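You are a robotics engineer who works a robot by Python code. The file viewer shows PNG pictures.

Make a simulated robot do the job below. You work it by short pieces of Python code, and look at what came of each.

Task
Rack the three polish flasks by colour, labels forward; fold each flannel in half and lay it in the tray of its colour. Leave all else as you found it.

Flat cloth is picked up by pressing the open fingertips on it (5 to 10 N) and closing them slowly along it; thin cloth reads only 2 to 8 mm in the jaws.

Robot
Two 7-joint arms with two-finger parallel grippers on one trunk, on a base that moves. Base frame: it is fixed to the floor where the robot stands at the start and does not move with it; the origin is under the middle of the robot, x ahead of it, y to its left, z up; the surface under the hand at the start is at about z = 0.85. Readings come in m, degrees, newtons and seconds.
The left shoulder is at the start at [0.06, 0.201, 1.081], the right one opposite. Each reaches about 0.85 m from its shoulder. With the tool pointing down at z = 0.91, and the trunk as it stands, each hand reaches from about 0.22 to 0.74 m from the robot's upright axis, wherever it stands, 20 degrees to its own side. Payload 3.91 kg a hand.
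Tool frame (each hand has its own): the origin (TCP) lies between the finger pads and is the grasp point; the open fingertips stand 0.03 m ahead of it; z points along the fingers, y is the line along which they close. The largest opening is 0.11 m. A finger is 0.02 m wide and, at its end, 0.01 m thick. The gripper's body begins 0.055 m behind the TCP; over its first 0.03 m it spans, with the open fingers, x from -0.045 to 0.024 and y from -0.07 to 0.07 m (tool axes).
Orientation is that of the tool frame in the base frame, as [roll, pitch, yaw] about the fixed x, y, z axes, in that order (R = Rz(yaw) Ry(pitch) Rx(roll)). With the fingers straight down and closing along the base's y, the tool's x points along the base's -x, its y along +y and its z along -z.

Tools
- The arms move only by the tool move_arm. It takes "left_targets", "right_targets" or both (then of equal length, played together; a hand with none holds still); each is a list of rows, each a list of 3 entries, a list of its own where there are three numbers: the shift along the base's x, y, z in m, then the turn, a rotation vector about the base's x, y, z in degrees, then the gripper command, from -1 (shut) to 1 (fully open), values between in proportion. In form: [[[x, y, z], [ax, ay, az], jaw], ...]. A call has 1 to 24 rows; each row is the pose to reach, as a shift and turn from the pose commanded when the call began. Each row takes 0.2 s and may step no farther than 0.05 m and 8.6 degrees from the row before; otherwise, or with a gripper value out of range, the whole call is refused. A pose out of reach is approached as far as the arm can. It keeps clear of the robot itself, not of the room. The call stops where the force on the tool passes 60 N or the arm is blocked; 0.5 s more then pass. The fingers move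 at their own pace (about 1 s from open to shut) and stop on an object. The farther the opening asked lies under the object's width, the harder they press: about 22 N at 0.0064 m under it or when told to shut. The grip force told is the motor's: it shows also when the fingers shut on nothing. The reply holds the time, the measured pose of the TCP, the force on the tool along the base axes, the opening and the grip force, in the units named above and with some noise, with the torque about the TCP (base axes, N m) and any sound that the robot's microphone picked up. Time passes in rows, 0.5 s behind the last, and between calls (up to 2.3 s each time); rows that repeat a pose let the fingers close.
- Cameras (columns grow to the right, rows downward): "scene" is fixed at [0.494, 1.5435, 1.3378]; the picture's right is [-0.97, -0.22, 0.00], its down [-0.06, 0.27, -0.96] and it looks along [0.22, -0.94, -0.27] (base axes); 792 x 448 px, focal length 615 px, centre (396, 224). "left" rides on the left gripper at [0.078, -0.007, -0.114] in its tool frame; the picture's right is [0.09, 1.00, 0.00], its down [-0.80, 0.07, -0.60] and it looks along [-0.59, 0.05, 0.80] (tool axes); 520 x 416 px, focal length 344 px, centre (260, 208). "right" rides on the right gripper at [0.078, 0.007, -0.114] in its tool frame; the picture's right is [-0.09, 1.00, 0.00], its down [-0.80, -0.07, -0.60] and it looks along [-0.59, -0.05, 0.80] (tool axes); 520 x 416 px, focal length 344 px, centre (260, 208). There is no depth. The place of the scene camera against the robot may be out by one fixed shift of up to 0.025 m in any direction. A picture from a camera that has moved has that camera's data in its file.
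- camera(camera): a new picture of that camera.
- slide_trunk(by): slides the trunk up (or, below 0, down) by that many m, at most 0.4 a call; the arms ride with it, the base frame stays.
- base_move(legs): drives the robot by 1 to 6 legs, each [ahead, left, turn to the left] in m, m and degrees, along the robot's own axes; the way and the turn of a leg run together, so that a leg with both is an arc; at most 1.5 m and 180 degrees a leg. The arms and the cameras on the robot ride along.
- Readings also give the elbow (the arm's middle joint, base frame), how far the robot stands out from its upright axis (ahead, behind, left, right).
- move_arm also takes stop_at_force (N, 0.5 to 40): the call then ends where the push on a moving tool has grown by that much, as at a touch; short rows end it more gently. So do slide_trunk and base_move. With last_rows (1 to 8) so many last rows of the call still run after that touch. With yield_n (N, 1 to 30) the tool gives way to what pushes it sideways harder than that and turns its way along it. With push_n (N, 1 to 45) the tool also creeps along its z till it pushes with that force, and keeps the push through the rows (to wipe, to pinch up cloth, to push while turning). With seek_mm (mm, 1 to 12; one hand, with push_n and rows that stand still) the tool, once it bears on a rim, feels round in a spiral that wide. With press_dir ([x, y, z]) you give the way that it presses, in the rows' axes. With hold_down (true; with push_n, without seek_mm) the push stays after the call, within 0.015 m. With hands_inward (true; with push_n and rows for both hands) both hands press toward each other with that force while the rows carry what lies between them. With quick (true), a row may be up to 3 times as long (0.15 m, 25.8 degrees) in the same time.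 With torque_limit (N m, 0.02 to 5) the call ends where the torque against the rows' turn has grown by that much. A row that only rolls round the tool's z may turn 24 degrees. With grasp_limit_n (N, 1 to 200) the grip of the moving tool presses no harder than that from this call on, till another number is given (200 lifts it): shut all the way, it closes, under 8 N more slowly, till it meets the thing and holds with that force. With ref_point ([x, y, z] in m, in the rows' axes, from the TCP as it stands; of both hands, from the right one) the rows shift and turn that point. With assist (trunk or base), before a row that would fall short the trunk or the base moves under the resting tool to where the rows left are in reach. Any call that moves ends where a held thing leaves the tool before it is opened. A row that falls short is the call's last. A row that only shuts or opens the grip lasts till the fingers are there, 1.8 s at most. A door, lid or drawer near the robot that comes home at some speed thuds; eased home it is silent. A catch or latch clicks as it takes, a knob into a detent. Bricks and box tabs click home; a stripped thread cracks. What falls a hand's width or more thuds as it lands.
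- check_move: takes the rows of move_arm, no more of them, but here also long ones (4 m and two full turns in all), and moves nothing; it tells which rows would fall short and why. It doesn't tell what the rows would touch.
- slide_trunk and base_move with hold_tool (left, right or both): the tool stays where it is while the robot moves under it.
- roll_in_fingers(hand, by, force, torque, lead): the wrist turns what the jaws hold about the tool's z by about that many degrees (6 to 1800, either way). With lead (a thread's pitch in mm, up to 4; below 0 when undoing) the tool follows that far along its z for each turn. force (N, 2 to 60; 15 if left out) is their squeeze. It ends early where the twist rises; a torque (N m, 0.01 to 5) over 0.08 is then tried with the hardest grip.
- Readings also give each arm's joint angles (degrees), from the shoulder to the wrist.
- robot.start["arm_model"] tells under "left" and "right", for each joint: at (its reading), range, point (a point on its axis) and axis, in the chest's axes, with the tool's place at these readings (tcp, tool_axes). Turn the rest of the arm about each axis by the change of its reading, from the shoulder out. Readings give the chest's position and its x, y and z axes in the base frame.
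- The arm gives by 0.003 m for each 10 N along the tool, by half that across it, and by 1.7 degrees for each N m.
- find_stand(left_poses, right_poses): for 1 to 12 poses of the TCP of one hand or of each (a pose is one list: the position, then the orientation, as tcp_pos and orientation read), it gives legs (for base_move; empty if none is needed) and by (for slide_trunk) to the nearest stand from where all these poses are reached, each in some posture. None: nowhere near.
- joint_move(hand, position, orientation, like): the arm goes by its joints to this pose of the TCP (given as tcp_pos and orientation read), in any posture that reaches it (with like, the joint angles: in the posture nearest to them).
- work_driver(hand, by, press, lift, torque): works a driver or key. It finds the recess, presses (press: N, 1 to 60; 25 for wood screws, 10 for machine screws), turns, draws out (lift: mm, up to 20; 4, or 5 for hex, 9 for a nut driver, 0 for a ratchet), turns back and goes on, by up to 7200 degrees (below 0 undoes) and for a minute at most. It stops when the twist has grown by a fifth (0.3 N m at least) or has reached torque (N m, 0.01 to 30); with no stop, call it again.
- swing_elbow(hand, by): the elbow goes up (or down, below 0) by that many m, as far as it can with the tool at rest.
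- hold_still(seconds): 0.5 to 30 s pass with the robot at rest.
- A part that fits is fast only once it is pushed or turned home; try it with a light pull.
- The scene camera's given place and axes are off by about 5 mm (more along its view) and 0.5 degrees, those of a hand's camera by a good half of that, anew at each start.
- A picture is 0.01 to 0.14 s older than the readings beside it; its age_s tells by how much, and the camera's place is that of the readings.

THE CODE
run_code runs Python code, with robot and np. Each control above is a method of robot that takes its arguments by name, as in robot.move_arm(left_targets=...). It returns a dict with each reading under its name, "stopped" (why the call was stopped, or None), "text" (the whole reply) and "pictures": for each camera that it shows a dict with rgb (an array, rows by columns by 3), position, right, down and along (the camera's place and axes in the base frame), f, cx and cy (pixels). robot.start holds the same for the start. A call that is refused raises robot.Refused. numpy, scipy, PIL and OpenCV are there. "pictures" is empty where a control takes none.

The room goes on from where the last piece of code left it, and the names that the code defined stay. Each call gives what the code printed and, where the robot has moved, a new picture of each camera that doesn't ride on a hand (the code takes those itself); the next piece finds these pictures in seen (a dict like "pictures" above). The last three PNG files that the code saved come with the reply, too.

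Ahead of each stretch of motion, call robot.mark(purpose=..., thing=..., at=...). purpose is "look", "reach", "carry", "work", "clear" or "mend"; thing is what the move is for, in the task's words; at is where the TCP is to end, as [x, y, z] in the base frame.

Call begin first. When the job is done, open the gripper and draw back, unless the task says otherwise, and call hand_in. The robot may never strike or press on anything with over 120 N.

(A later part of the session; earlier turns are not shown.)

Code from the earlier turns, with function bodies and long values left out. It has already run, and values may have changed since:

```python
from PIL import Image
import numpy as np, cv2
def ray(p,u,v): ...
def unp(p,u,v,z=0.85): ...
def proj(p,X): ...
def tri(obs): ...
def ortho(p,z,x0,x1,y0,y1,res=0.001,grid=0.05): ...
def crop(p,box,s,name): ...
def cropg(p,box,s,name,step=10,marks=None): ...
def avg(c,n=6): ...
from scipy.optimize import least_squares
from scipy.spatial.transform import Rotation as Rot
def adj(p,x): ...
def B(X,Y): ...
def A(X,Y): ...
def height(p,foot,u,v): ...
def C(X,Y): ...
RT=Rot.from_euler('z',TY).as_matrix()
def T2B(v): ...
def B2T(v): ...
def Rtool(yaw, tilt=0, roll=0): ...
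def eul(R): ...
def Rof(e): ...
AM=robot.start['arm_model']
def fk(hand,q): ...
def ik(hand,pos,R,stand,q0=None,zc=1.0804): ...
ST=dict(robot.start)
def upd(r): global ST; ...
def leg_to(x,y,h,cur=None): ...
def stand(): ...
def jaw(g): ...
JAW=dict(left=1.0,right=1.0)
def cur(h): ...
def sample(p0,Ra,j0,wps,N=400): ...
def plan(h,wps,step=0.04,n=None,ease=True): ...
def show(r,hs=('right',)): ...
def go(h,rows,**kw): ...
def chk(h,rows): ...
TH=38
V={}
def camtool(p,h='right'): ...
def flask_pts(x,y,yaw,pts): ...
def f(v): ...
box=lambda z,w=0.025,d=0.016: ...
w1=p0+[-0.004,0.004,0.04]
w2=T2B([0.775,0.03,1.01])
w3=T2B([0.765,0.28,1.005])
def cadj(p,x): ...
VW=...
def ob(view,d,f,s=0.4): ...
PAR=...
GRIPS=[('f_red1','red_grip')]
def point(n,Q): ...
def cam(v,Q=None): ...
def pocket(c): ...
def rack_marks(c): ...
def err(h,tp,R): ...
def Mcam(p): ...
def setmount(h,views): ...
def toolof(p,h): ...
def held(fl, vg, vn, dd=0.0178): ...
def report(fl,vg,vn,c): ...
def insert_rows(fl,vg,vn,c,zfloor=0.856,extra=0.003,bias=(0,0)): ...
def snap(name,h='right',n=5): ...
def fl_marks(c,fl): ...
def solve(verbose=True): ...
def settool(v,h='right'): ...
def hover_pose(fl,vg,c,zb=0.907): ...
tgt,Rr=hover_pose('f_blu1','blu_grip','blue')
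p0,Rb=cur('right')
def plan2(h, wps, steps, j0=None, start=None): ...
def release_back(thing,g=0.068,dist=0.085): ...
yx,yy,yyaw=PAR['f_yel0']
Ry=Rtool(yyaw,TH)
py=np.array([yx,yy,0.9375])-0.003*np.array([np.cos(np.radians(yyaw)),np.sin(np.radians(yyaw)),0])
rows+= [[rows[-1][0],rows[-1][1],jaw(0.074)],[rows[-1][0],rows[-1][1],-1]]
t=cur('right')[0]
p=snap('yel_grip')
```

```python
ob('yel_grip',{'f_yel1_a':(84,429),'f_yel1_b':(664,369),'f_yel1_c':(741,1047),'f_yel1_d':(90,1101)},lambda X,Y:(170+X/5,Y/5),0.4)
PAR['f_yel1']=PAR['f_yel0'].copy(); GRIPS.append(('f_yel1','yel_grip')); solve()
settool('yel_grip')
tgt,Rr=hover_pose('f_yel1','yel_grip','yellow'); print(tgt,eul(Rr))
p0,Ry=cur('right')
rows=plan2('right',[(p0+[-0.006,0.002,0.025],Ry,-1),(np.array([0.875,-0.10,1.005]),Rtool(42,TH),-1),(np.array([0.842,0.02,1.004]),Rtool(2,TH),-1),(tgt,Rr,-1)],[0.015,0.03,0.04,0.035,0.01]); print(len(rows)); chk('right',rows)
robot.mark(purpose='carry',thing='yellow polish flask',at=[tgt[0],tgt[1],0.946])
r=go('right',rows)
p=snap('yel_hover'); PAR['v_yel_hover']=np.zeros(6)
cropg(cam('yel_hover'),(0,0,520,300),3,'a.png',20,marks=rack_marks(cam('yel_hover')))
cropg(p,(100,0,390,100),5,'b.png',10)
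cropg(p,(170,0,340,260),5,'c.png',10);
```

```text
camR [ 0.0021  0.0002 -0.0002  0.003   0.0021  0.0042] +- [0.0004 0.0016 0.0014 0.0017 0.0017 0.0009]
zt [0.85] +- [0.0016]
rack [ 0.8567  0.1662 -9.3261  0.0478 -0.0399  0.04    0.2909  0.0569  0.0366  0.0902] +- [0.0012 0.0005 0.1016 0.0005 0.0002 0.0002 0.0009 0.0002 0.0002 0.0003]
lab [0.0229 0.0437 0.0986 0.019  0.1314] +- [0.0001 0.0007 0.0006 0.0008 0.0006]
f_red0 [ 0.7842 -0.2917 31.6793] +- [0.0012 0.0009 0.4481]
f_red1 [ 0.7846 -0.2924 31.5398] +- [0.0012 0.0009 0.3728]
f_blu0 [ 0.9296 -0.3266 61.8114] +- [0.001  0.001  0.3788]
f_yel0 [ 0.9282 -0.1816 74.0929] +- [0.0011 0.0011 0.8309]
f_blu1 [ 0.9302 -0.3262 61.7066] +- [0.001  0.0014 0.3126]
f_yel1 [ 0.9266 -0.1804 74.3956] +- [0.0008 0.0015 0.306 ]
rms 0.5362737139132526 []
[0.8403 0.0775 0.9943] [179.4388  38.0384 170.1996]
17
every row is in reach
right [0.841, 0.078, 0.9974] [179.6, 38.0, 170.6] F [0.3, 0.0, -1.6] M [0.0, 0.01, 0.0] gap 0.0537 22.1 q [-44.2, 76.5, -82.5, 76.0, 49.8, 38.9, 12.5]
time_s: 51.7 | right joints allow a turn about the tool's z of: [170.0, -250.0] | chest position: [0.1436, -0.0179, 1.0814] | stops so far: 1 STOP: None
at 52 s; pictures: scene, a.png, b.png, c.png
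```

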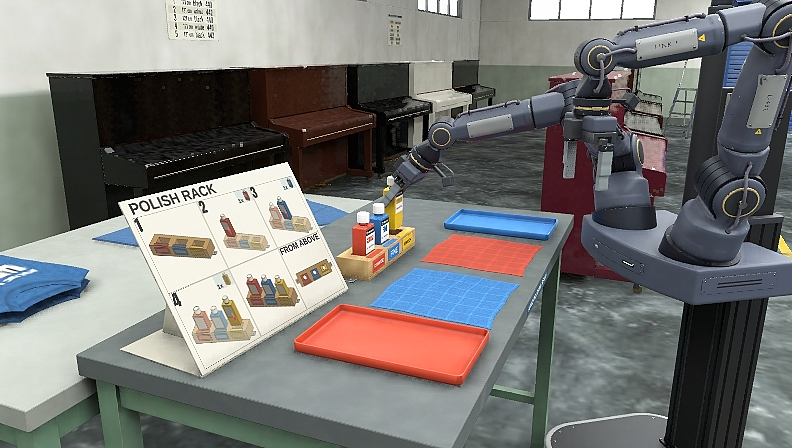

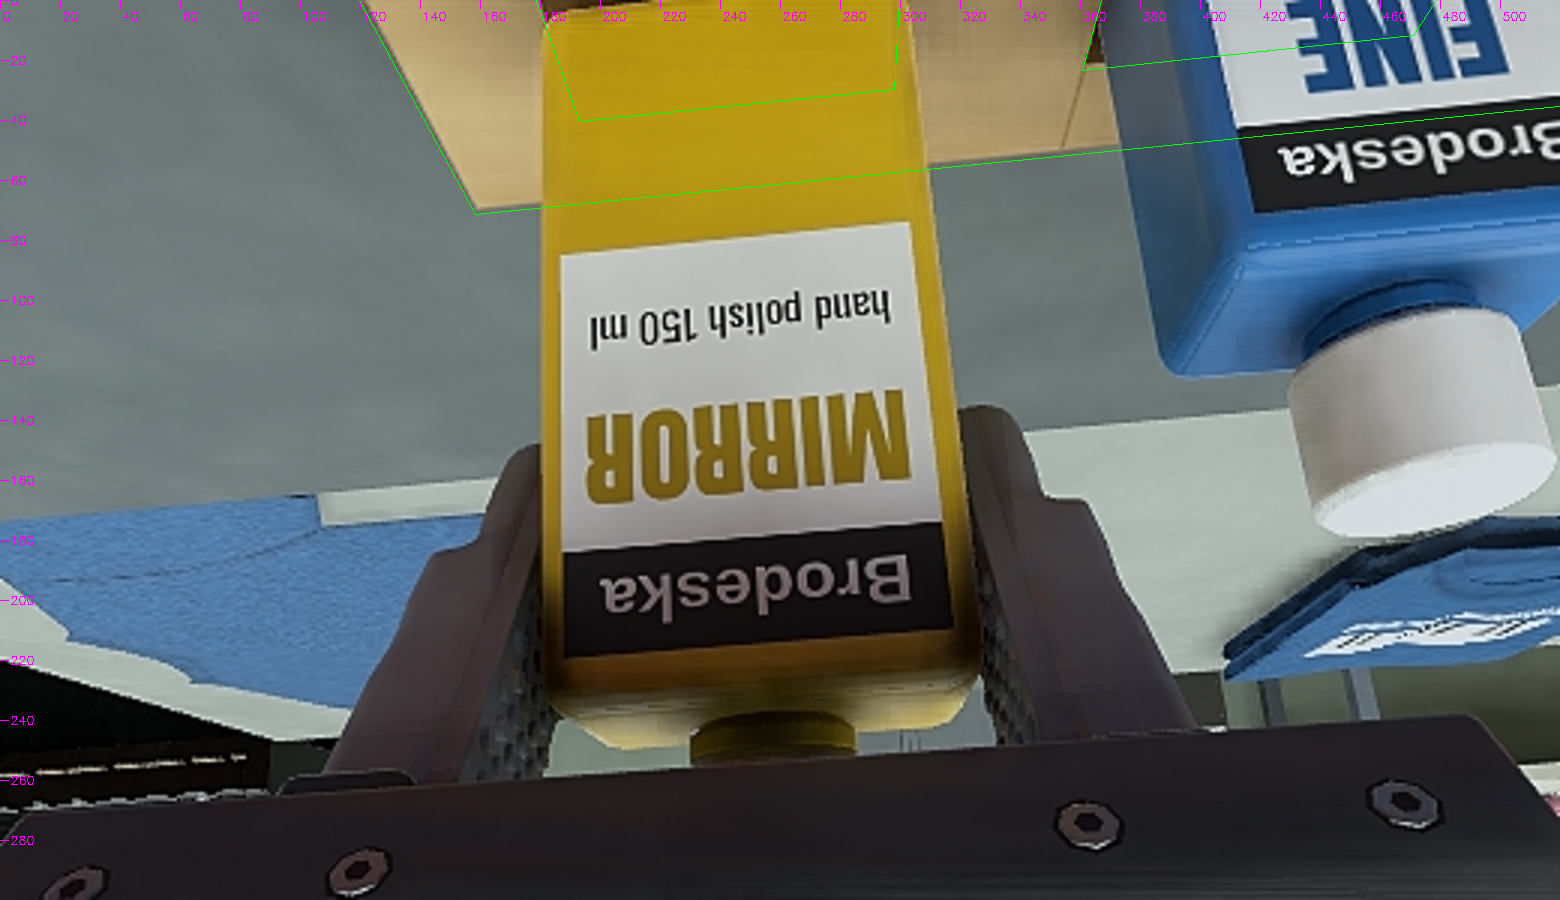

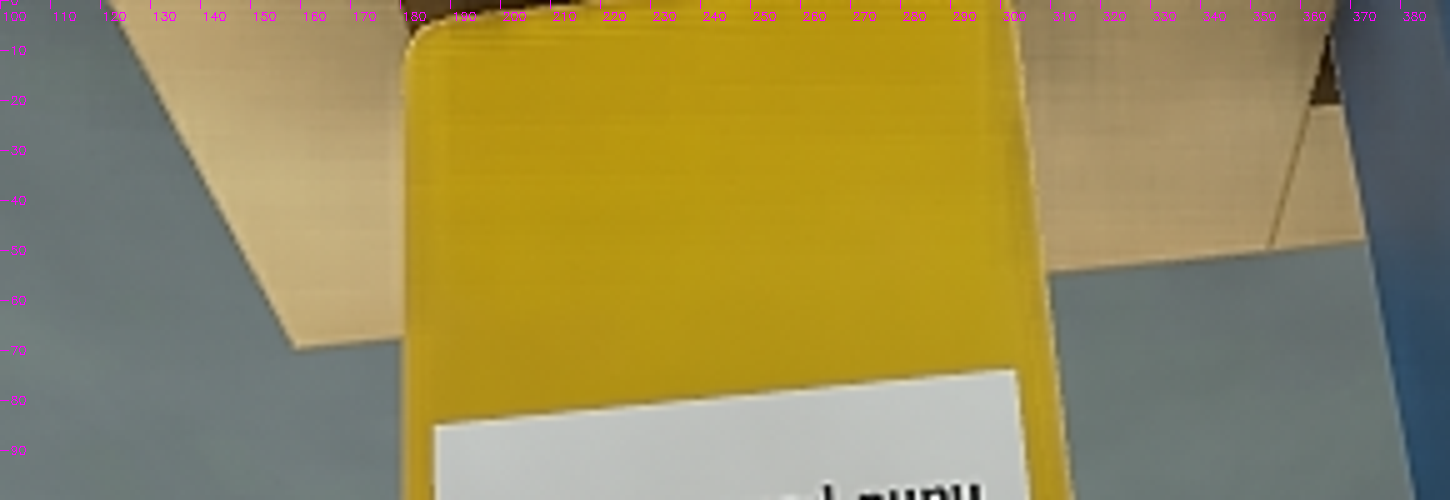

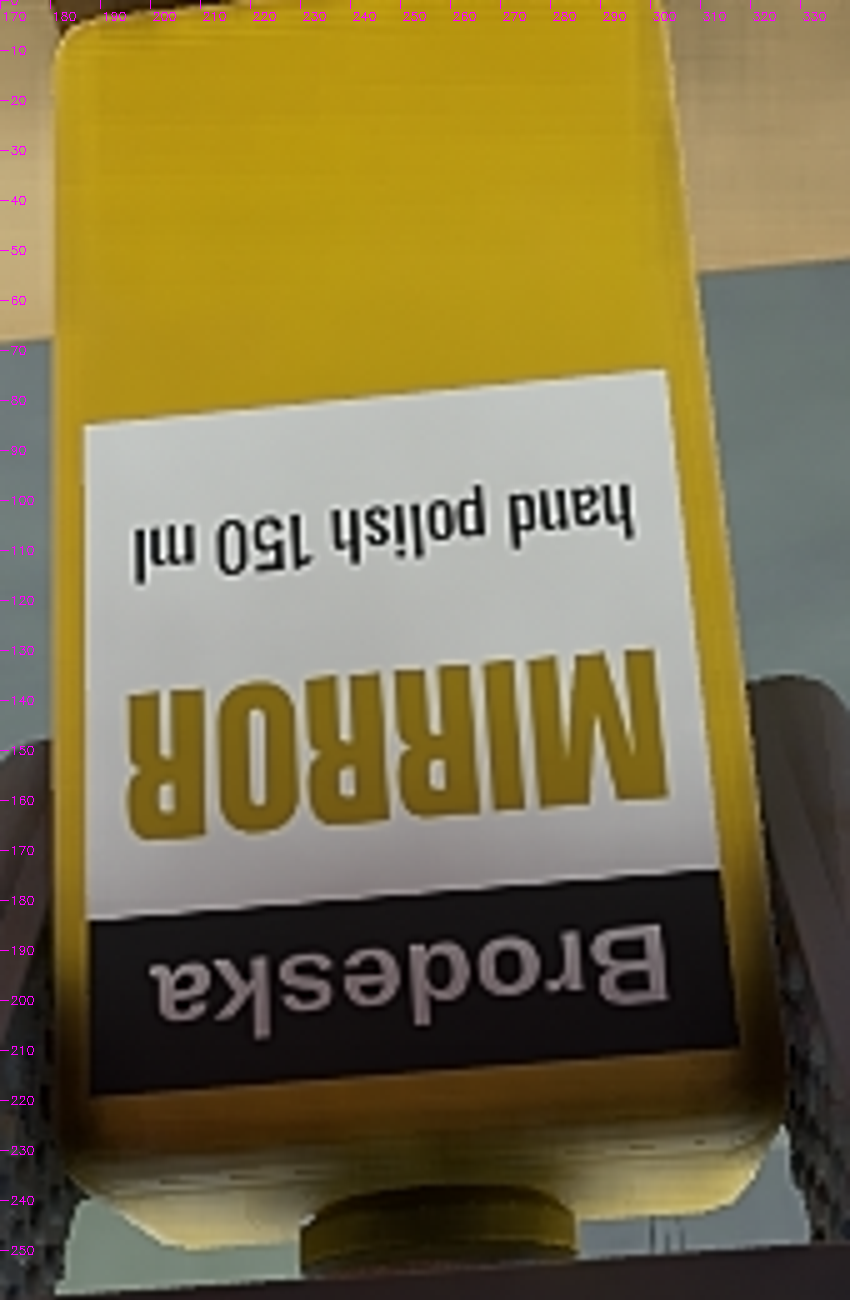

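```python
ob('yel_hover',dict(tBR=(294,350),bBR=(1309,106)),lambda X,Y:(100+X/5,Y/5))
solve(False)
report('f_yel1','yel_grip','yel_hover','yellow')
V['yel_hover']['tool']=toolof(cadj(V['yel_hover'],PAR['v_yel_hover']),'right')
rows=insert_rows('f_yel1','yel_grip','yel_hover','yellow',zfloor=0.858,bias=(0.0002,0))
r=go('right',rows,stop_at_force=5)
p=snap('yel_in'); PAR['v_yel_in']=np.zeros(6)
report('f_yel1','yel_grip','yel_in','yellow')
cropg(cam('yel_in'),(0,0,520,300),3,'a.png',20,marks=rack_marks(cam('yel_in')));
```

```text
bottom off (fw,lf) mm 0.3 0.5 z 0.9093 lean fw,lf deg 0.1 0.17 yaw err 0.25
shift [-0.0004 -0.0007] turn [ 0.1489 -0.1271 -0.2511] depth 0.0542764748403981
right [0.8395, 0.078, 0.9463] [179.8, 37.7, 170.1] F [0.7, 1.0, -0.5] M [0.05, -0.01, -0.02] gap 0.0537 22.4 q [-42.1, 80.0, -78.3, 77.2, 51.4, 33.2, 13.2]
time_s: 55.0 | right joints allow a turn about the tool's z of: [170.0, -260.0] | chest position: [0.1436, -0.0178, 1.0813] | stops so far: 1 | stopped in row 13 (right hand): the force on the tool changed by as much as was asked; the commanded pose now lies on the row's line, as far along as the tool got STOP: stopped in row 13 (right hand): the force on the tool changed by as much as was asked; the commanded pose now lies on the row's line, as far along as the tool got
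bottom off (fw,lf) mm 0.6 0.1 z 0.8589 lean fw,lf deg 0.2 0.26 yaw err -0.26
at 55 s; pictures: scene, a.png
```

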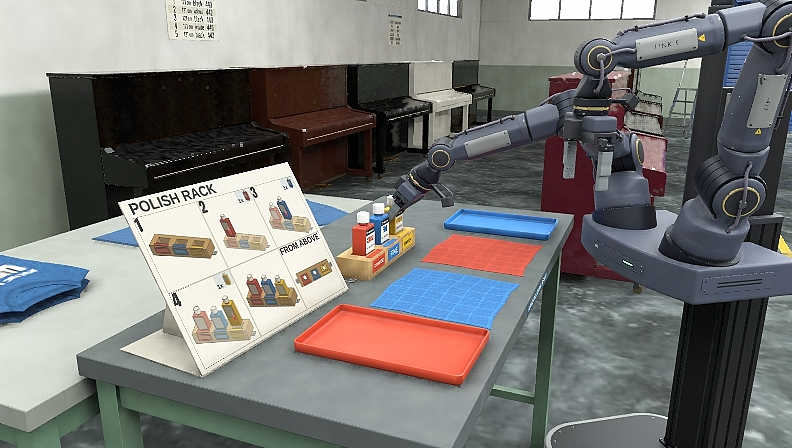

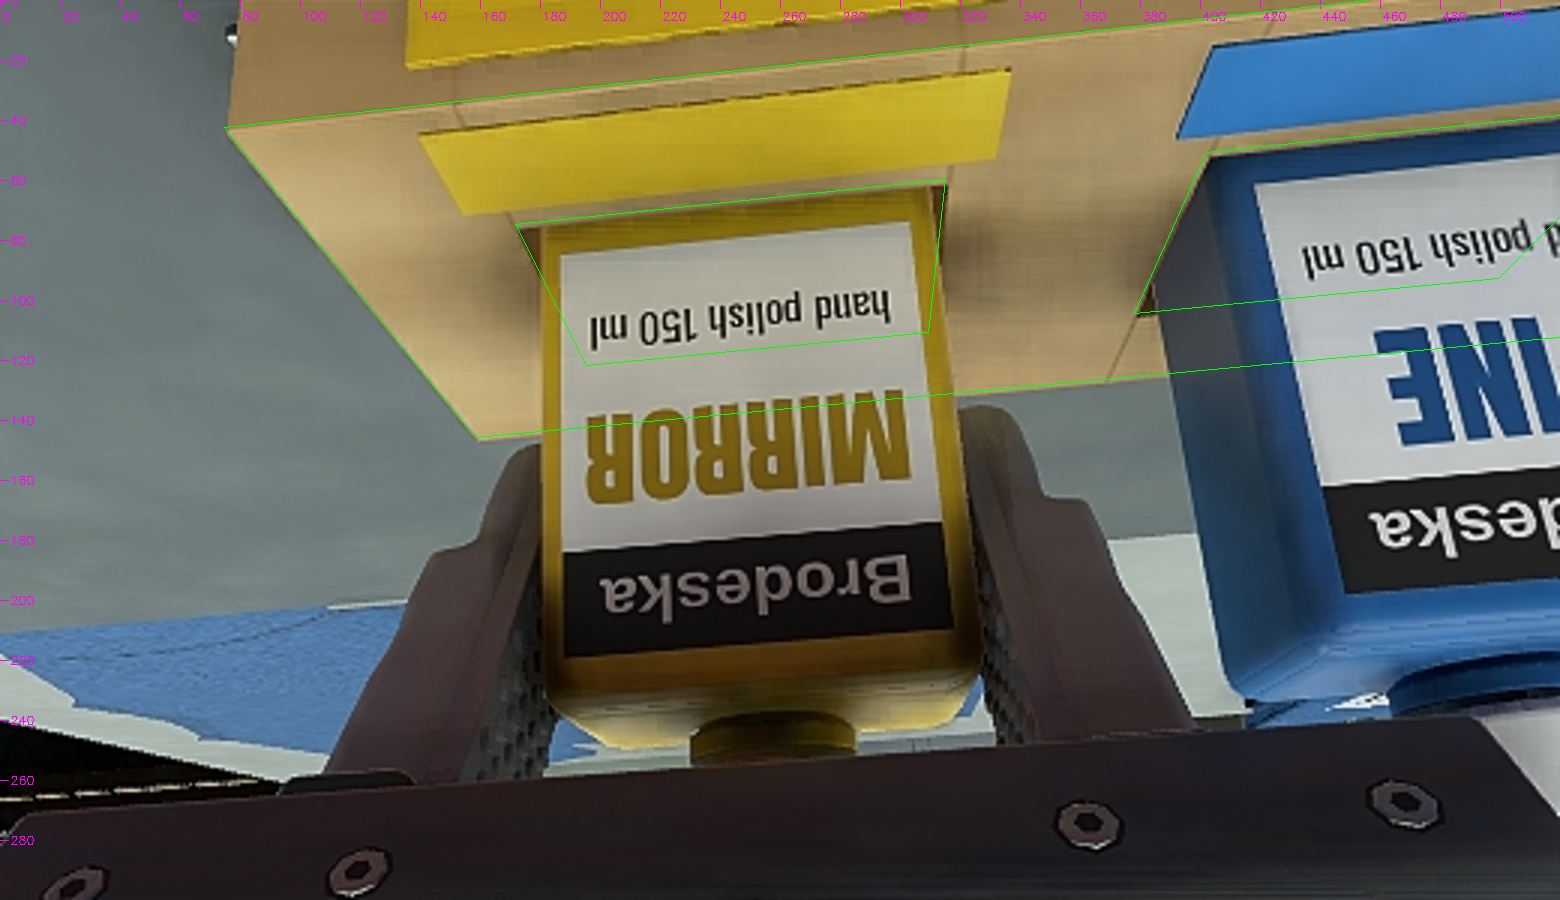

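```python
def tcam(c):
    q=dict(c); q['position']=RT.T@c['position']
    for k in ['right','down','along']: q[k]=RT.T@np.array(c[k])
    return q
for n in ['cRNR','cRNL','cRFL','cRFR','cBNR','cBNL','cBFL','cBFR']: print(n,B2T(point(n,PAR)))
a=ortho(tcam(cam('r1')),0.852,0.42,0.78,-0.05,0.35,res=0.0005); b=ortho(tcam(cam('l1')),0.852,0.42,0.78,0.25,0.65,res=0.0005)
Image.fromarray(np.hstack([b,a])).save('a.png')
Image.fromarray(np.vstack([ortho(tcam(cam('scene')),z,0.42,0.80,-0.3,0.9,res=0.0008) for z in (0.852,0.869)])).save('b.png')
Image.fromarray(np.hstack([ortho(tcam(cam(v)),0.869,0.42,0.80,-0.25,0.05,res=0.0006) for v in ('r0','r1')]+[ortho(tcam(cam('l1')),0.869,0.42,0.80,0.55,0.85,res=0.0006)])).save('c.png')
```

```text
cRNR [0.4632 0.0323 0.852 ]
cRNL [0.4683 0.2809 0.852 ]
cRFL [0.7203 0.2737 0.852 ]
cRFR [0.7154 0.0254 0.852 ]
cBNR [0.4642 0.3329 0.852 ]
cBNL [0.4684 0.5806 0.852 ]
cBFL [0.7219 0.5677 0.852 ]
cBFR [0.7163 0.3272 0.852 ]
at 55 s; pictures: a.png, b.png, c.png
```

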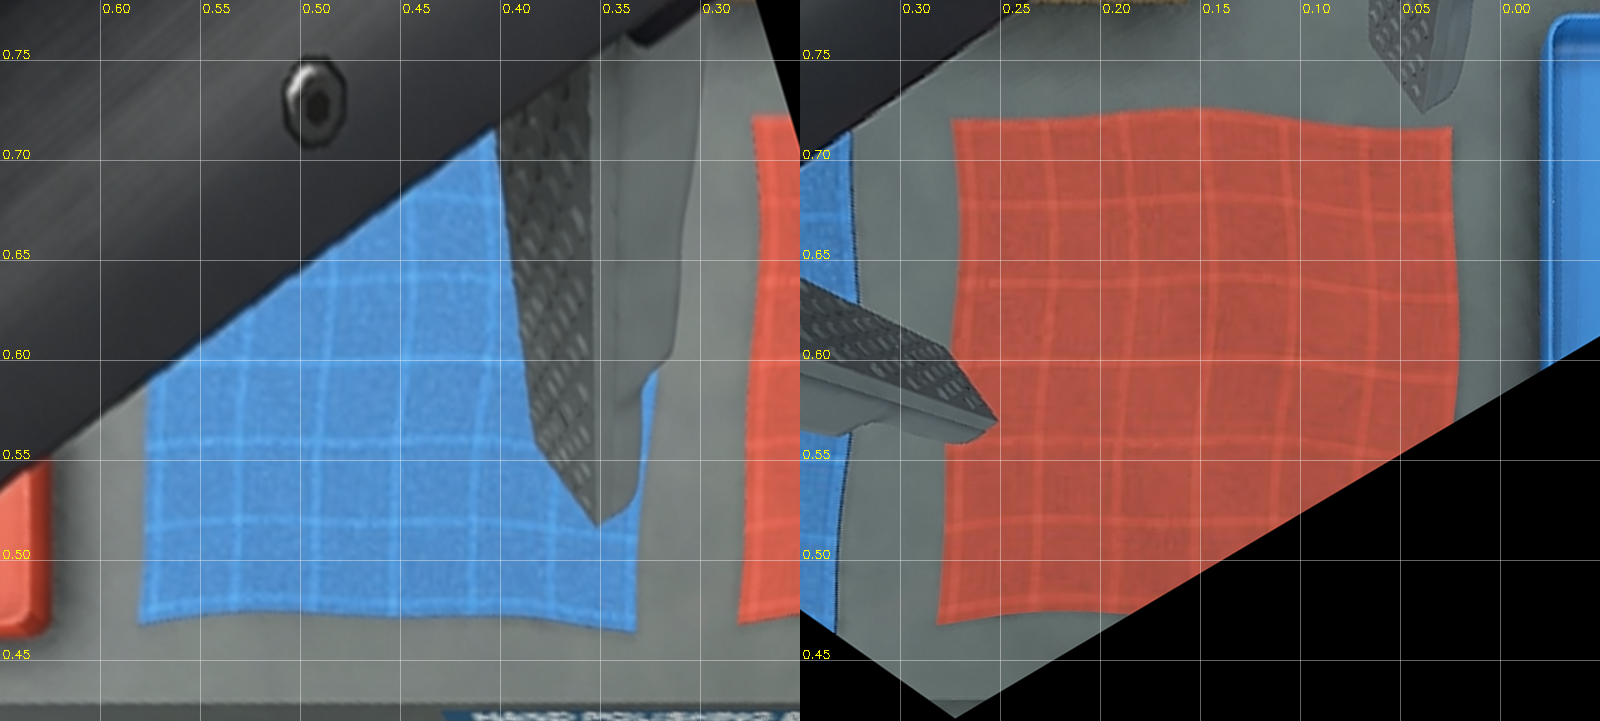

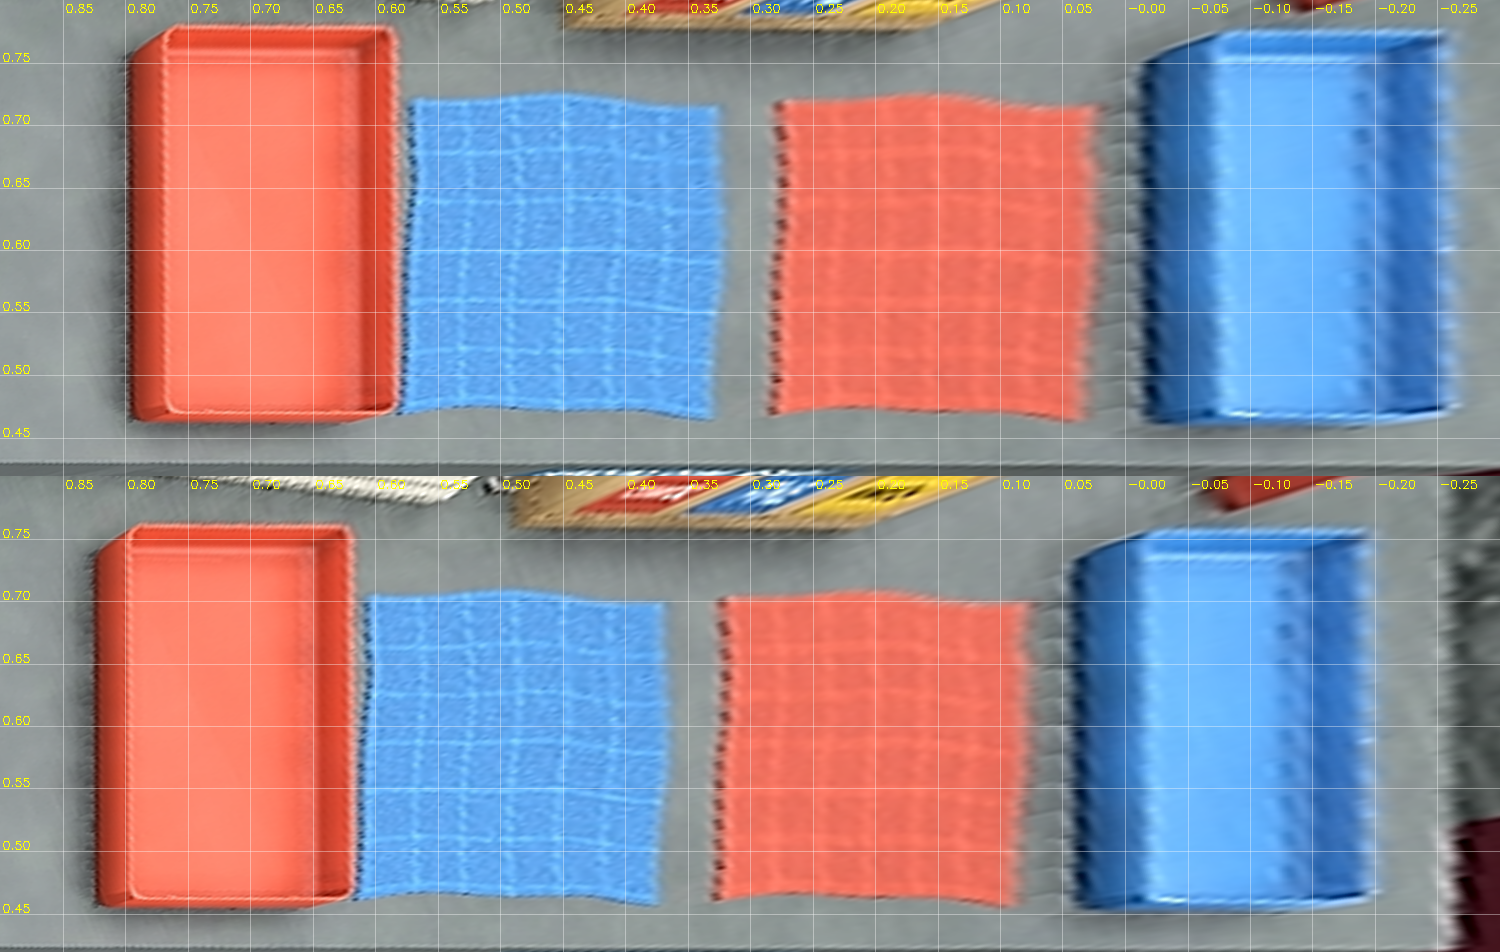

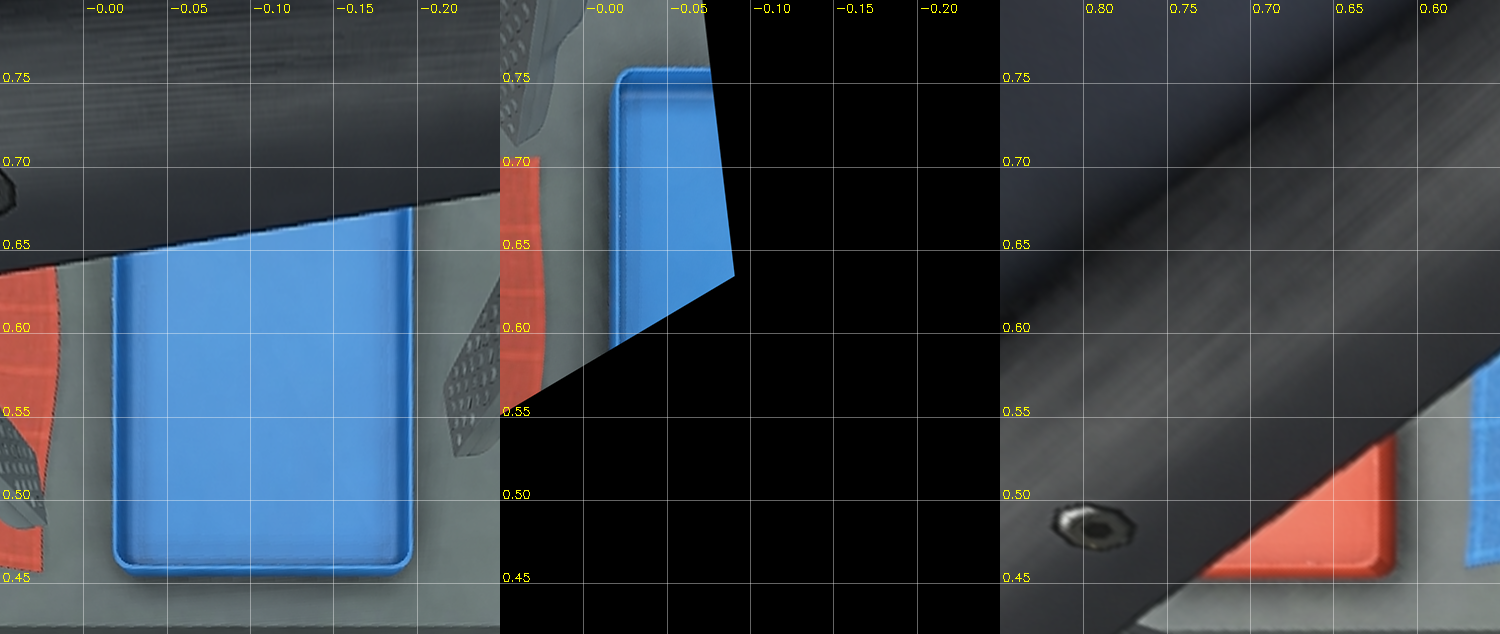

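```python
release_back('yellow polish flask')
p=snap('racked')
cropg(p,(0,0,520,300),3,'a.png',20)
print(ST['right_elbow'],B2T(ST['right_elbow']))
def planB(wl,wr,n,w=None):
    out=[]
    w=np.ones(n) if w is None else np.asarray(w,float)
    for h,wps in (('left',wl),('right',wr)):
        p0,Ra=cur(h); pp,rr,jj=sample(p0,Ra,JAW[h],wps)
        ds=np.maximum(np.linalg.norm(np.diff(pp,axis=0),axis=1),np.degrees(np.linalg.norm(np.diff(rr,axis=0),axis=1))*0.0058)+1e-9
        s=np.r_[0,np.cumsum(ds)]; u=np.cumsum(w)/w.sum()*s[-1]
        out.append([[[float(np.interp(x,s,pp[:,k])-p0[k]) for k in range(3)],[float(np.degrees(np.interp(x,s,rr[:,k]))) for k in range(3)],float(np.interp(x,s,jj))] for x in u])
    return out
def easew(n,a=(0.45,0.85),b=(0.75,0.5,0.25)):
    w=np.ones(n); w[:len(a)]=a; w[n-len(b):]=b; return w
def goB(L,R,**kw):
    r=upd(robot.move_arm(left_targets=L,right_targets=R,**kw)); JAW['left']=L[-1][2]; JAW['right']=R[-1][2]; show(r,('left','right'))
    print('T left',B2T(r['left_tcp_pos']),'T right',B2T(r['right_tcp_pos'])); return r
G0=0.06; Rp=Rtool(-11.5,0)
L,Rr_=planB([(T2B([0.485,0.185,0.97]),Rtool(-8,0),jaw(G0)),(T2B([0.502,0.1555,0.888]),Rp,jaw(G0))],
            [(T2B([0.705,0.158,0.965]),Rtool(-11.5,6),jaw(G0)),(T2B([0.695,0.148,0.888]),Rp,jaw(G0))],14,easew(14))
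print(robot.check_move(left_targets=L,right_targets=Rr_)['text'])
print(np.round([np.r_[B2T(np.array(a[0])+cur('left')[0]),B2T(np.array(b[0])+cur('right')[0]),b[1][1]] for a,b in zip(L,Rr_)],3))
```

```text
right [0.7898, 0.0854, 1.0129] [-180.0, 37.8, 170.1] F [0.0, -1.2, -0.2] M [-0.02, 0.0, 0.02] gap 0.0677 0.0 q [-53.3, 74.4, -83.4, 85.0, 46.7, 38.2, 14.9]
time_s: 57.3 | right joints allow a turn about the tool's z of: [170.0, -260.0] | chest position: [0.1434, -0.0179, 1.0813] | stops so far: 1 STOP: None
[0.3589, 0.1052, 1.2545] [0.3372 0.1618 1.2545]
left hand would fall short: row 9, 10 (row 9: the arm would meet the other arm; short by 0.026 m and 2.0 degrees; another posture of the arm reaches the last pose; with assist the robot looks for a place from which the rows are in reach)
[[ 0.351  0.39   1.128  0.762  0.209  1.013  1.699]
 [ 0.366  0.367  1.121  0.756  0.203  1.012  4.908]
 [ 0.385  0.34   1.11   0.748  0.197  1.01   8.683]
 [ 0.402  0.314  1.097  0.741  0.19   1.007 12.458]
 [ 0.419  0.288  1.081  0.733  0.184  1.003 16.234]
 [ 0.435  0.264  1.063  0.726  0.177  0.997 20.011]
 [ 0.45   0.241  1.042  0.719  0.171  0.989 23.789]
 [ 0.463  0.22   1.019  0.712  0.164  0.979 27.568]
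 [ 0.475  0.201  0.994  0.705  0.158  0.965 31.35 ]
 [ 0.486  0.183  0.967  0.7    0.153  0.943 33.968]
 [ 0.494  0.17   0.937  0.698  0.151  0.921 35.524]
 [ 0.498  0.162  0.913  0.696  0.149  0.905 36.415]
 [ 0.501  0.158  0.896  0.695  0.148  0.894 36.917]
 [ 0.502  0.155  0.888  0.695  0.148  0.888 37.144]]
at 57 s; pictures: scene, a.png
```

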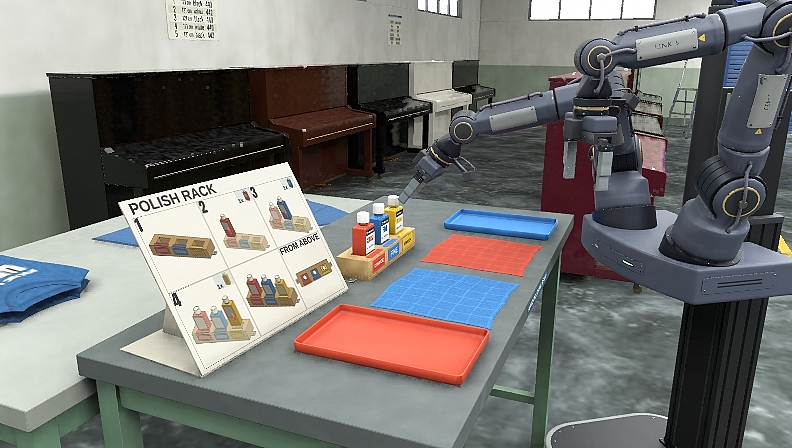

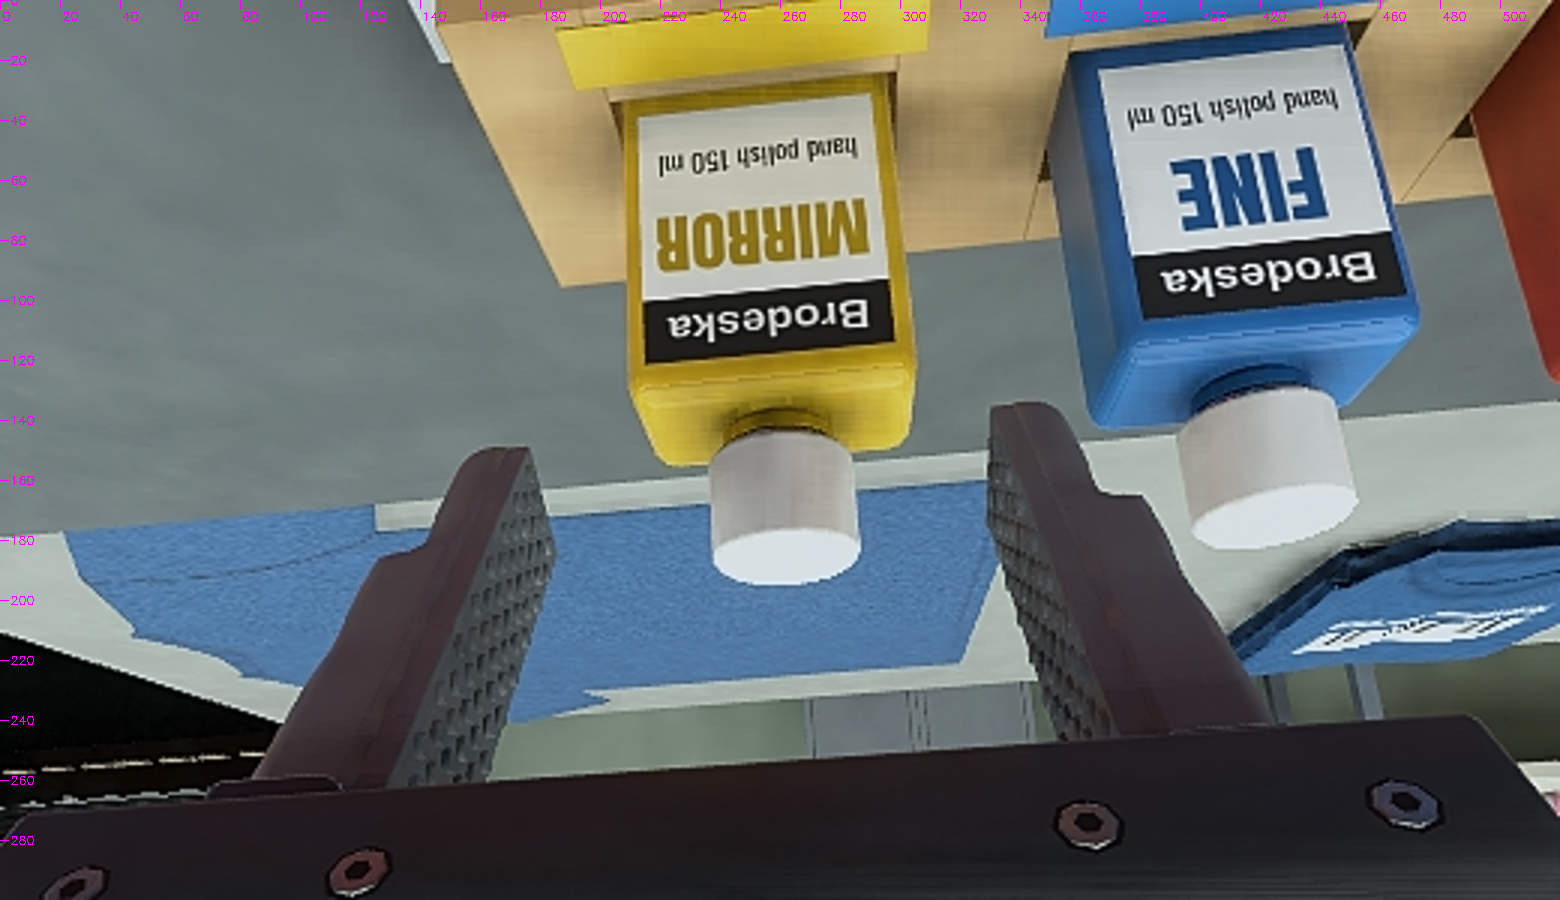

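```python
def fkw(hand,q,st,zc=1.0808):
    Rb=Rot.from_euler('z',st[2],degrees=True).as_matrix(); o=np.array([st[0],st[1],zc])
    a,b,pts=fk(hand,q); return Rb@a+o,Rb@b,pts@Rb.T+o
def swivel(hand,q,st):
    _,_,p=fkw(hand,q,st); s,e,w=p[1],p[3],p[5]; n=(w-s)/np.linalg.norm(w-s)
    up=np.array([0,0,1.])-n*n[2]; up/=np.linalg.norm(up); lft=np.cross(up,n)
    return np.degrees(np.arctan2((e-s)@lft,(e-s)@up))   # + = elbow to the left
def iks(hand,pos,R,st,sw=None,q0=None):
    q0=np.array(AM[hand]['at'] if q0 is None else q0,float); rg=np.array(AM[hand]['range'])
    def f(q):
        a,b,_=fkw(hand,q,st)
        return np.r_[(a-pos)*1000,Rot.from_matrix(b@R.T).as_rotvec()*300,(q-q0)*(0.01 if sw is None else 0.001),0 if sw is None else (swivel(hand,q,st)-sw)]
    s=least_squares(f,np.clip(q0,rg[:,0]+1,rg[:,1]-1),bounds=(rg[:,0],rg[:,1]))
    return s.x,float(np.linalg.norm(s.fun[:6]))
def body(hand,q,st):
    t,R,p=fkw(hand,q,st); out=[]
    for a,b,r,n in [(p[0],p[1],0.07,3),(p[1],p[3],0.055,8),(p[3],p[5],0.05,8),(p[5],t-R[:,2]*0.1,0.045,4)]:
        out+=[np.r_[a+(b-a)*k,r] for k in np.linspace(0,1,n)]
    out+=[np.r_[t+R@[0.087,0,-0.125],0.02]]+[np.r_[t+R@[-0.01,y,-0.075],0.035] for y in (-0.04,0,0.04)]
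    return np.array(out)
def clear(ql,qr,st):
    a=body('left',ql,st);b=body('right',qr,st)
    D=np.linalg.norm(a[:,None,:3]-b[None,:,:3],axis=2)-a[:,None,3]-b[None,:,3]
    i,j=np.unravel_index(D.argmin(),D.shape); D2=D[:23,:19]
    return round(D.min(),3),int(i),int(j),round(D2.min(),3)
st=stand(); qr0=np.array(ST['right_joint angles']); ql0=np.array(ST['left_joint angles'])
print('now',swivel('right',qr0,st),swivel('left',ql0,st))
ql,e=iks('left',T2B([0.502,0.1555,0.885]),Rp,st,None,ql0); print('left',ql.round(0),e,swivel('left',ql,st))
for sw in [40,20,0,-20,-40,-60]:
    q,e=iks('right',T2B([0.695,0.148,0.885]),Rp,st,sw); print(sw,q.round(0),round(e,2),clear(ql,q,st),B2T(fkw('right',q,st)[2][3]))
# joint path to a pose above the far pinch point
for sw in [0,-25]:
    q1,e=iks('right',T2B([0.697,0.150,0.97]),Rp,st,sw); print(q1.round(0))
    for k in np.linspace(0,1,9):
        t,R,pp=fkw('right',qr0+(q1-qr0)*k,st); print(B2T(t),B2T(R[:,2]),clear(ql0,qr0+(q1-qr0)*k,st))
```

```text
now 54.928273693579385 24.622312461136467
left [-36.  56.   6.  97. -30.  44.  27.] 0.0014863429853503262 20.09826653455573
40 [-37.  70. -67.  87.  50.  58.   4.] 0.0 (np.float64(-0.01), 14, 10, np.float64(-0.01)) [0.4317 0.1382 1.2571]
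20 [-30.  59. -49.  87.  27.  49.  18.] 0.0 (np.float64(0.035), 18, 15, np.float64(0.035)) [0.4698 0.0828 1.2959]
0 [-17.  50. -26.  87.  -0.  45.  37.] 0.0 (np.float64(0.042), 21, 23, np.float64(0.061)) [0.5136 0.0201 1.3094]
-20 [  0.  47.  -0.  87. -27.  49.  56.] 0.0 (np.float64(0.042), 21, 23, np.float64(0.076)) [ 0.5579 -0.0422  1.2959]
-40 [ 17.  50.  26.  87. -50.  58.  70.] 0.0 (np.float64(0.042), 21, 23, np.float64(0.086)) [ 0.5972 -0.0968  1.2571]
-60 [ 30.  58.  49.  87. -67.  70.  79.] 0.0 (np.float64(0.042), 21, 23, np.float64(0.09)) [ 0.6269 -0.1369  1.1976]
[-22.  43. -30.  84.  -0.  57.  37.]
[0.7662 0.2096 1.0162] [ 0.6151 -0.004  -0.7884] (np.float64(0.12), 24, 13, np.float64(0.137))
[0.7581 0.1942 0.9852] [ 0.5019 -0.027  -0.8645] (np.float64(0.139), 24, 12, np.float64(0.151))
[0.747  0.1824 0.9621] [ 0.3904 -0.0389 -0.9198] (np.float64(0.153), 0, 0, np.float64(0.153))
[0.7346 0.1737 0.9468] [ 0.2866 -0.0419 -0.9571] (np.float64(0.153), 0, 0, np.float64(0.153))
[0.7226 0.1674 0.939 ] [ 0.1949 -0.0384 -0.9801] (np.float64(0.153), 0, 0, np.float64(0.153))
[0.7122 0.1627 0.9382] [ 0.1186 -0.0308 -0.9925] (np.float64(0.153), 0, 0, np.float64(0.153))
[0.7043 0.1588 0.9435] [ 0.0599 -0.0209 -0.998 ] (np.float64(0.153), 0, 0, np.float64(0.153))
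[0.6991 0.1548 0.9544] [ 0.0202 -0.0103 -0.9997] (np.float64(0.153), 0, 0, np.float64(0.153))
[0.697 0.15  0.97 ] [-0.  0. -1.] (np.float64(0.153), 0, 0, np.float64(0.153))
[  1.  40.   7.  84. -28.  61.  57.]
[0.7662 0.2096 1.0162] [ 0.6151 -0.004  -0.7884] (np.float64(0.12), 24, 13, np.float64(0.137))
[0.7512 0.1849 0.9541] [ 0.4329 -0.0596 -0.8995] (np.float64(0.143), 24, 12, np.float64(0.153))
[0.7285 0.1686 0.9116] [ 0.2582 -0.0889 -0.962 ] (np.float64(0.153), 0, 0, np.float64(0.153))
[0.7054 0.1599 0.8879] [ 0.1098 -0.0975 -0.9892] (np.float64(0.153), 0, 0, np.float64(0.153))
[0.687  0.1567 0.8807] [-0.0007 -0.0915 -0.9958] (np.float64(0.153), 0, 0, np.float64(0.153))
[0.6765 0.1563 0.8875] [-0.0676 -0.076  -0.9948] (np.float64(0.153), 0, 0, np.float64(0.153))
[0.6752 0.1564 0.9058] [-0.0891 -0.0541 -0.9946] (np.float64(0.153), 0, 0, np.float64(0.153))
[0.6825 0.1548 0.9337] [-0.0659 -0.0279 -0.9974] (np.float64(0.153), 0, 0, np.float64(0.153))
[0.697 0.15  0.97 ] [-0.  0. -1.] (np.float64(0.153), 0, 0, np.float64(0.153))
at 57 s; pictures: none, as the robot has not moved
```

```python
def track(hand,q,poses,st):
    out=[]; rg=np.array(AM[hand]['range'])
    for pos,R in poses:
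        for it in range(6):
            t,Rc,pts=fkw(hand,q,st)
            e=np.r_[pos-t,Rot.from_matrix(R@Rc.T).as_rotvec()]
            J=np.zeros((6,7))
            for i in range(7):
                q2=q.copy(); q2[i]+=0.01; t2,R2,_=fkw(hand,q2,st); J[:,i]=np.r_[t2-t,Rot.from_matrix(R2@Rc.T).as_rotvec()]/np.radians(0.01)
            q=q+np.degrees(J.T@np.linalg.solve(J@J.T+1e-6*np.eye(6),e))
        out.append(q.copy())
    return out
def poses(p0,R0_,wps,n):
    pp,rr,_=sample(p0,R0_,0,[(a,b,0) for a,b in wps],n+1)
    return [(pp[i],Rot.from_rotvec(rr[i]).as_matrix()@R0_) for i in range(1,n+1)]
q=np.array([41.5,26.3,-11.5,96.7,52.5,31.3,-102.3]); t,R,_=fkw('right',q,st)
print(track('right',q,poses(t,R,[(w1,Rtool(31,TH)),(w2,Rtool(10,TH)),(w3,Rtool(-9.3,TH))],25),st)[-1].round(0),'actual [-50.8, 77.3, -78.4, 72.2, 36.4, 42.1, 29.5]')
# straight on from here
t,R,_=fkw('right',qr0,st)
qs=track('right',qr0,poses(t,R,[(T2B([0.705,0.158,0.965]),Rtool(-11.5,6)),(T2B([0.695,0.148,0.888]),Rp)],14),st)
print([round(swivel('right',q,st)) for q in qs],qs[-1].round(0))
for sw in [25,10,0]:
    q1,e=iks('right',t,R,st,sw,qr0); print(sw,q1.round(0),fkw('right',q1,st)[2][3])
    qs=track('right',q1,poses(t,R,[(T2B([0.705,0.158,0.965]),Rtool(-11.5,6)),(T2B([0.695,0.148,0.888]),Rp)],14),st)
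    print([round(swivel('right',q,st)) for q in qs],qs[-1].round(0),clear(ql,qs[-1],st))
```

```text
[-51.  78. -79.  72.  38.  43.  30.] actual [-50.8, 77.3, -78.4, 72.2, 36.4, 42.1, 29.5]
[53, 51, 50, 48, 47, 46, 45, 44, 43, 42, 42, 41, 41, 40] [-38.  70. -68.  87.  50.  58.   4.]
25 [-46.  56. -57.  85.  -4.  30.  50.] [0.4029 0.0276 1.3276]
[22, 19, 16, 15, 13, 12, 11, 10, 9, 9, 8, 8, 8, 8] [-23.  53. -36.  87.  11.  46.  30.] (np.float64(0.041), 21, 23, np.float64(0.053))
10 [-38.  49. -41.  85. -31.  33.  69.] [ 0.4321 -0.0185  1.3444]
[6, 4, 1, 0, -2, -3, -4, -5, -5, -6, -6, -6, -6, -6] [-12.  49. -19.  87.  -8.  46.  43.] (np.float64(0.041), 21, 23, np.float64(0.066))
0 [-31.  45. -28.  85. -46.  38.  78.] [ 0.454  -0.0497  1.3477]
[-3, -5, -7, -9, -10, -11, -12, -12, -13, -13, -13, -13, -13, -13] [ -6.  47.  -9.  87. -18.  47.  50.] (np.float64(0.041), 21, 23, np.float64(0.072))
at 57 s; pictures: none, as the robot has not moved
```

```python
def stT(xa,ya,ph):
    b=T2B([xa,ya,0]); return (b[0],b[1],ph-9.3)
def tipT(x,y,z,beta,yaw=-9.3):
    R=Rtool(yaw,0,beta); return (T2B([x,y,z])-0.03*R[:,2],R)
def sim2(ql,qr,wl,wr,st,n=10,lab=''):
    tl,Rl,_=fkw('left',ql,st); tr,Rr2,_=fkw('right',qr,st)
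    A_=track('left',ql,poses(tl,Rl,wl,n),st); B_=track('right',qr,poses(tr,Rr2,wr,n),st)
    cl=[clear(a,b,st) for a,b in zip(A_,B_)]
    print(lab,'L',A_[-1].round(0),'R',B_[-1].round(0),'sw',round(swivel('left',A_[-1],st)),round(swivel('right',B_[-1],st)),'clear',min(cl)[:3],min(c[3] for c in cl),'minelb',round(min(min(a[3],b[3]) for a,b in zip(A_,B_))))
    return A_[-1],B_[-1]
XN,XF=0.5145,0.7075; ZF=0.853
def laypath(c,x,Lh=0.095):
    return [tipT(x,c+0.04,ZF+Lh,24),tipT(x,c-0.002,ZF+0.058,37),tipT(x,c-0.036,ZF+0.017,45)]
t,R,_=fkw('right',qr0,st)
q1,e=iks('right',t,R,st,3,qr0)
a,b=sim2(ql0,q1,[(T2B([0.485,0.185,0.97]),Rtool(-8,0)),(T2B([0.502,0.1555,0.882]),Rp)],[(T2B([0.705,0.158,0.965]),Rtool(-11.5,6)),(T2B([0.695,0.148,0.882]),Rp)],st,lab='pinch')
a0,b0=sim2(a,b,[tipT(XN,0.19,0.99,0)],[tipT(XF,0.19,0.99,0)],st,lab='lift')
for xa,ya in [(0.125,0.46),(0.125,0.52)]:
    print('---',xa,ya); s2=stT(xa,ya,35.9)
    a,b=sim2(a0,b0,[tipT(XN,0.711+0.055,0.985,15)],[tipT(XF,0.711+0.055,0.985,15)],s2,lab='over')
    a,b=sim2(a,b,laypath(0.711,XN),laypath(0.711,XF),s2,lab='lay')
    a,b=sim2(a,b,[tipT(XN,0.62,0.92,45),tipT(0.505,0.50,0.91,10),tipT(0.502,0.4555,0.852,0)],[tipT(XF,0.62,0.92,45),tipT(0.698,0.495,0.91,10),tipT(0.695,0.4475,0.852,0)],s2,lab='pinch2')
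    a1,b1=sim2(a,b,[tipT(XN,0.45,0.99,0)],[tipT(XF,0.45,0.99,0)],s2,lab='lift2')
    for xb,yb in [(0.08,-0.15),(0.08,-0.25)]:
        s3=stT(xb,yb,35.9); print(' --',xb,yb)
        a,b=sim2(a1,b1,[tipT(XN,-0.108+0.055,0.985,15)],[tipT(XF,-0.108+0.055,0.985,15)],s3,lab='over')
        a,b=sim2(a,b,laypath(-0.108,XN),laypath(-0.108,XF),s3,lab='lay')
```

```text
pinch L [-35.  57.   8.  97. -32.  44.  28.] R [ -7.  48. -12.  87. -15.  46.  48.] sw 22 -11 clear (np.float64(0.042), 21, 23) 0.069 minelb 85
lift L [-33.  43.  12.  89. -25.  65.  21.] R [-14.  42. -10.  72. -14.  69.  47.] sw 24 -14 clear (np.float64(0.041), 21, 23) 0.049 minelb 72
--- 0.125 0.46
over L [-31.  45.   4.  85. -38.  67.  16.] R [-12.  53.  -4.  56.  -7.  64.  47.] sw 20 -17 clear (np.float64(0.041), 21, 23) 0.05 minelb 56
lay L [-55.  72.  -6.  83. -52.  70.  50.] R [32. 51. 27. 91. 10. 22.  5.] sw 6 -40 clear (np.float64(0.041), 21, 23) 0.055 minelb 61
pinch2 L [-49.  69.  15.  82. -32.  52.  45.] R [ 14.  36.  -6.  99. -24.  41.  35.] sw 24 -15 clear (np.float64(0.041), 21, 23) 0.055 minelb 77
lift2 L [-51.  59.  19.  72. -26.  72.  41.] R [ 10.  23.  -3.  91. -21.  63.  32.] sw 26 -19 clear (np.float64(0.026), 18, 15) 0.026 minelb 72
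 -- 0.08 -0.15
over L [-49.  62.  12.  66. -35.  80.  34.] R [12. 34.  3. 77. -9. 59. 29.] sw 22 -22 clear (np.float64(0.026), 18, 15) 0.026 minelb 66
lay L [-69.  96.   2.  35. -44.  98.  43.] R [ 56.  43.  24.  89.  19.  44. -20.] sw 9 -32 clear (np.float64(0.026), 14, 5) 0.026 minelb 35
 -- 0.08 -0.25
over L [-39.  56.  10.  72. -38.  76.  26.] R [  3.  44.   4.  65. -12.  63.  39.] sw 23 -24 clear (np.float64(0.028), 18, 15) 0.028 minelb 65
lay L [-60.  85.   0.  58. -48.  85.  46.] R [47. 48. 30. 88. 10. 34. -5.] sw 10 -40 clear (np.float64(0.041), 18, 15) 0.041 minelb 58
--- 0.125 0.52
over L [-37.  46.   5.  85. -36.  69.  23.] R [-8. 45. -4. 68. -6. 59. 43.] sw 19 -18 clear (np.float64(0.041), 21, 23) 0.049 minelb 68
lay L [-60.  76.  -4.  77. -48.  75.  51.] R [40. 47. 27. 96. 15. 25. -5.] sw 6 -38 clear (np.float64(0.041), 21, 23) 0.053 minelb 72
pinch2 L [-55.  74.  16.  74. -30.  56.  48.] R [ 23.  32.  -4. 102. -25.  40.  28.] sw 24 -16 clear (np.float64(0.041), 21, 23) 0.047 minelb 68
lift2 L [-57.  64.  20.  64. -26.  75.  44.] R [ 19.  19.  -1.  94. -21.  62.  25.] sw 26 -20 clear (np.float64(0.017), 18, 15) 0.017 minelb 64
 -- 0.08 -0.15
over L [-49.  62.  11.  66. -35.  80.  34.] R [ 14.  34.   6.  77. -11.  60.  30.] sw 22 -24 clear (np.float64(0.018), 18, 15) 0.018 minelb 65
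lay L [-69.  96.   2.  35. -44.  98.  43.] R [ 58.  44.  27.  89.  16.  43. -18.] sw 9 -34 clear (np.float64(0.028), 14, 5) 0.028 minelb 35
 -- 0.08 -0.25
over L [-39.  56.  10.  72. -38.  75.  26.] R [  5.  44.   7.  65. -14.  63.  40.] sw 22 -26 clear (np.float64(0.02), 18, 15) 0.02 minelb 65
lay L [-61.  85.  -0.  58. -48.  85.  46.] R [48. 49. 32. 88.  7. 34. -3.] sw 10 -41 clear (np.float64(0.041), 21, 23) 0.043 minelb 58
at 57 s; pictures: none, as the robot has not moved
```

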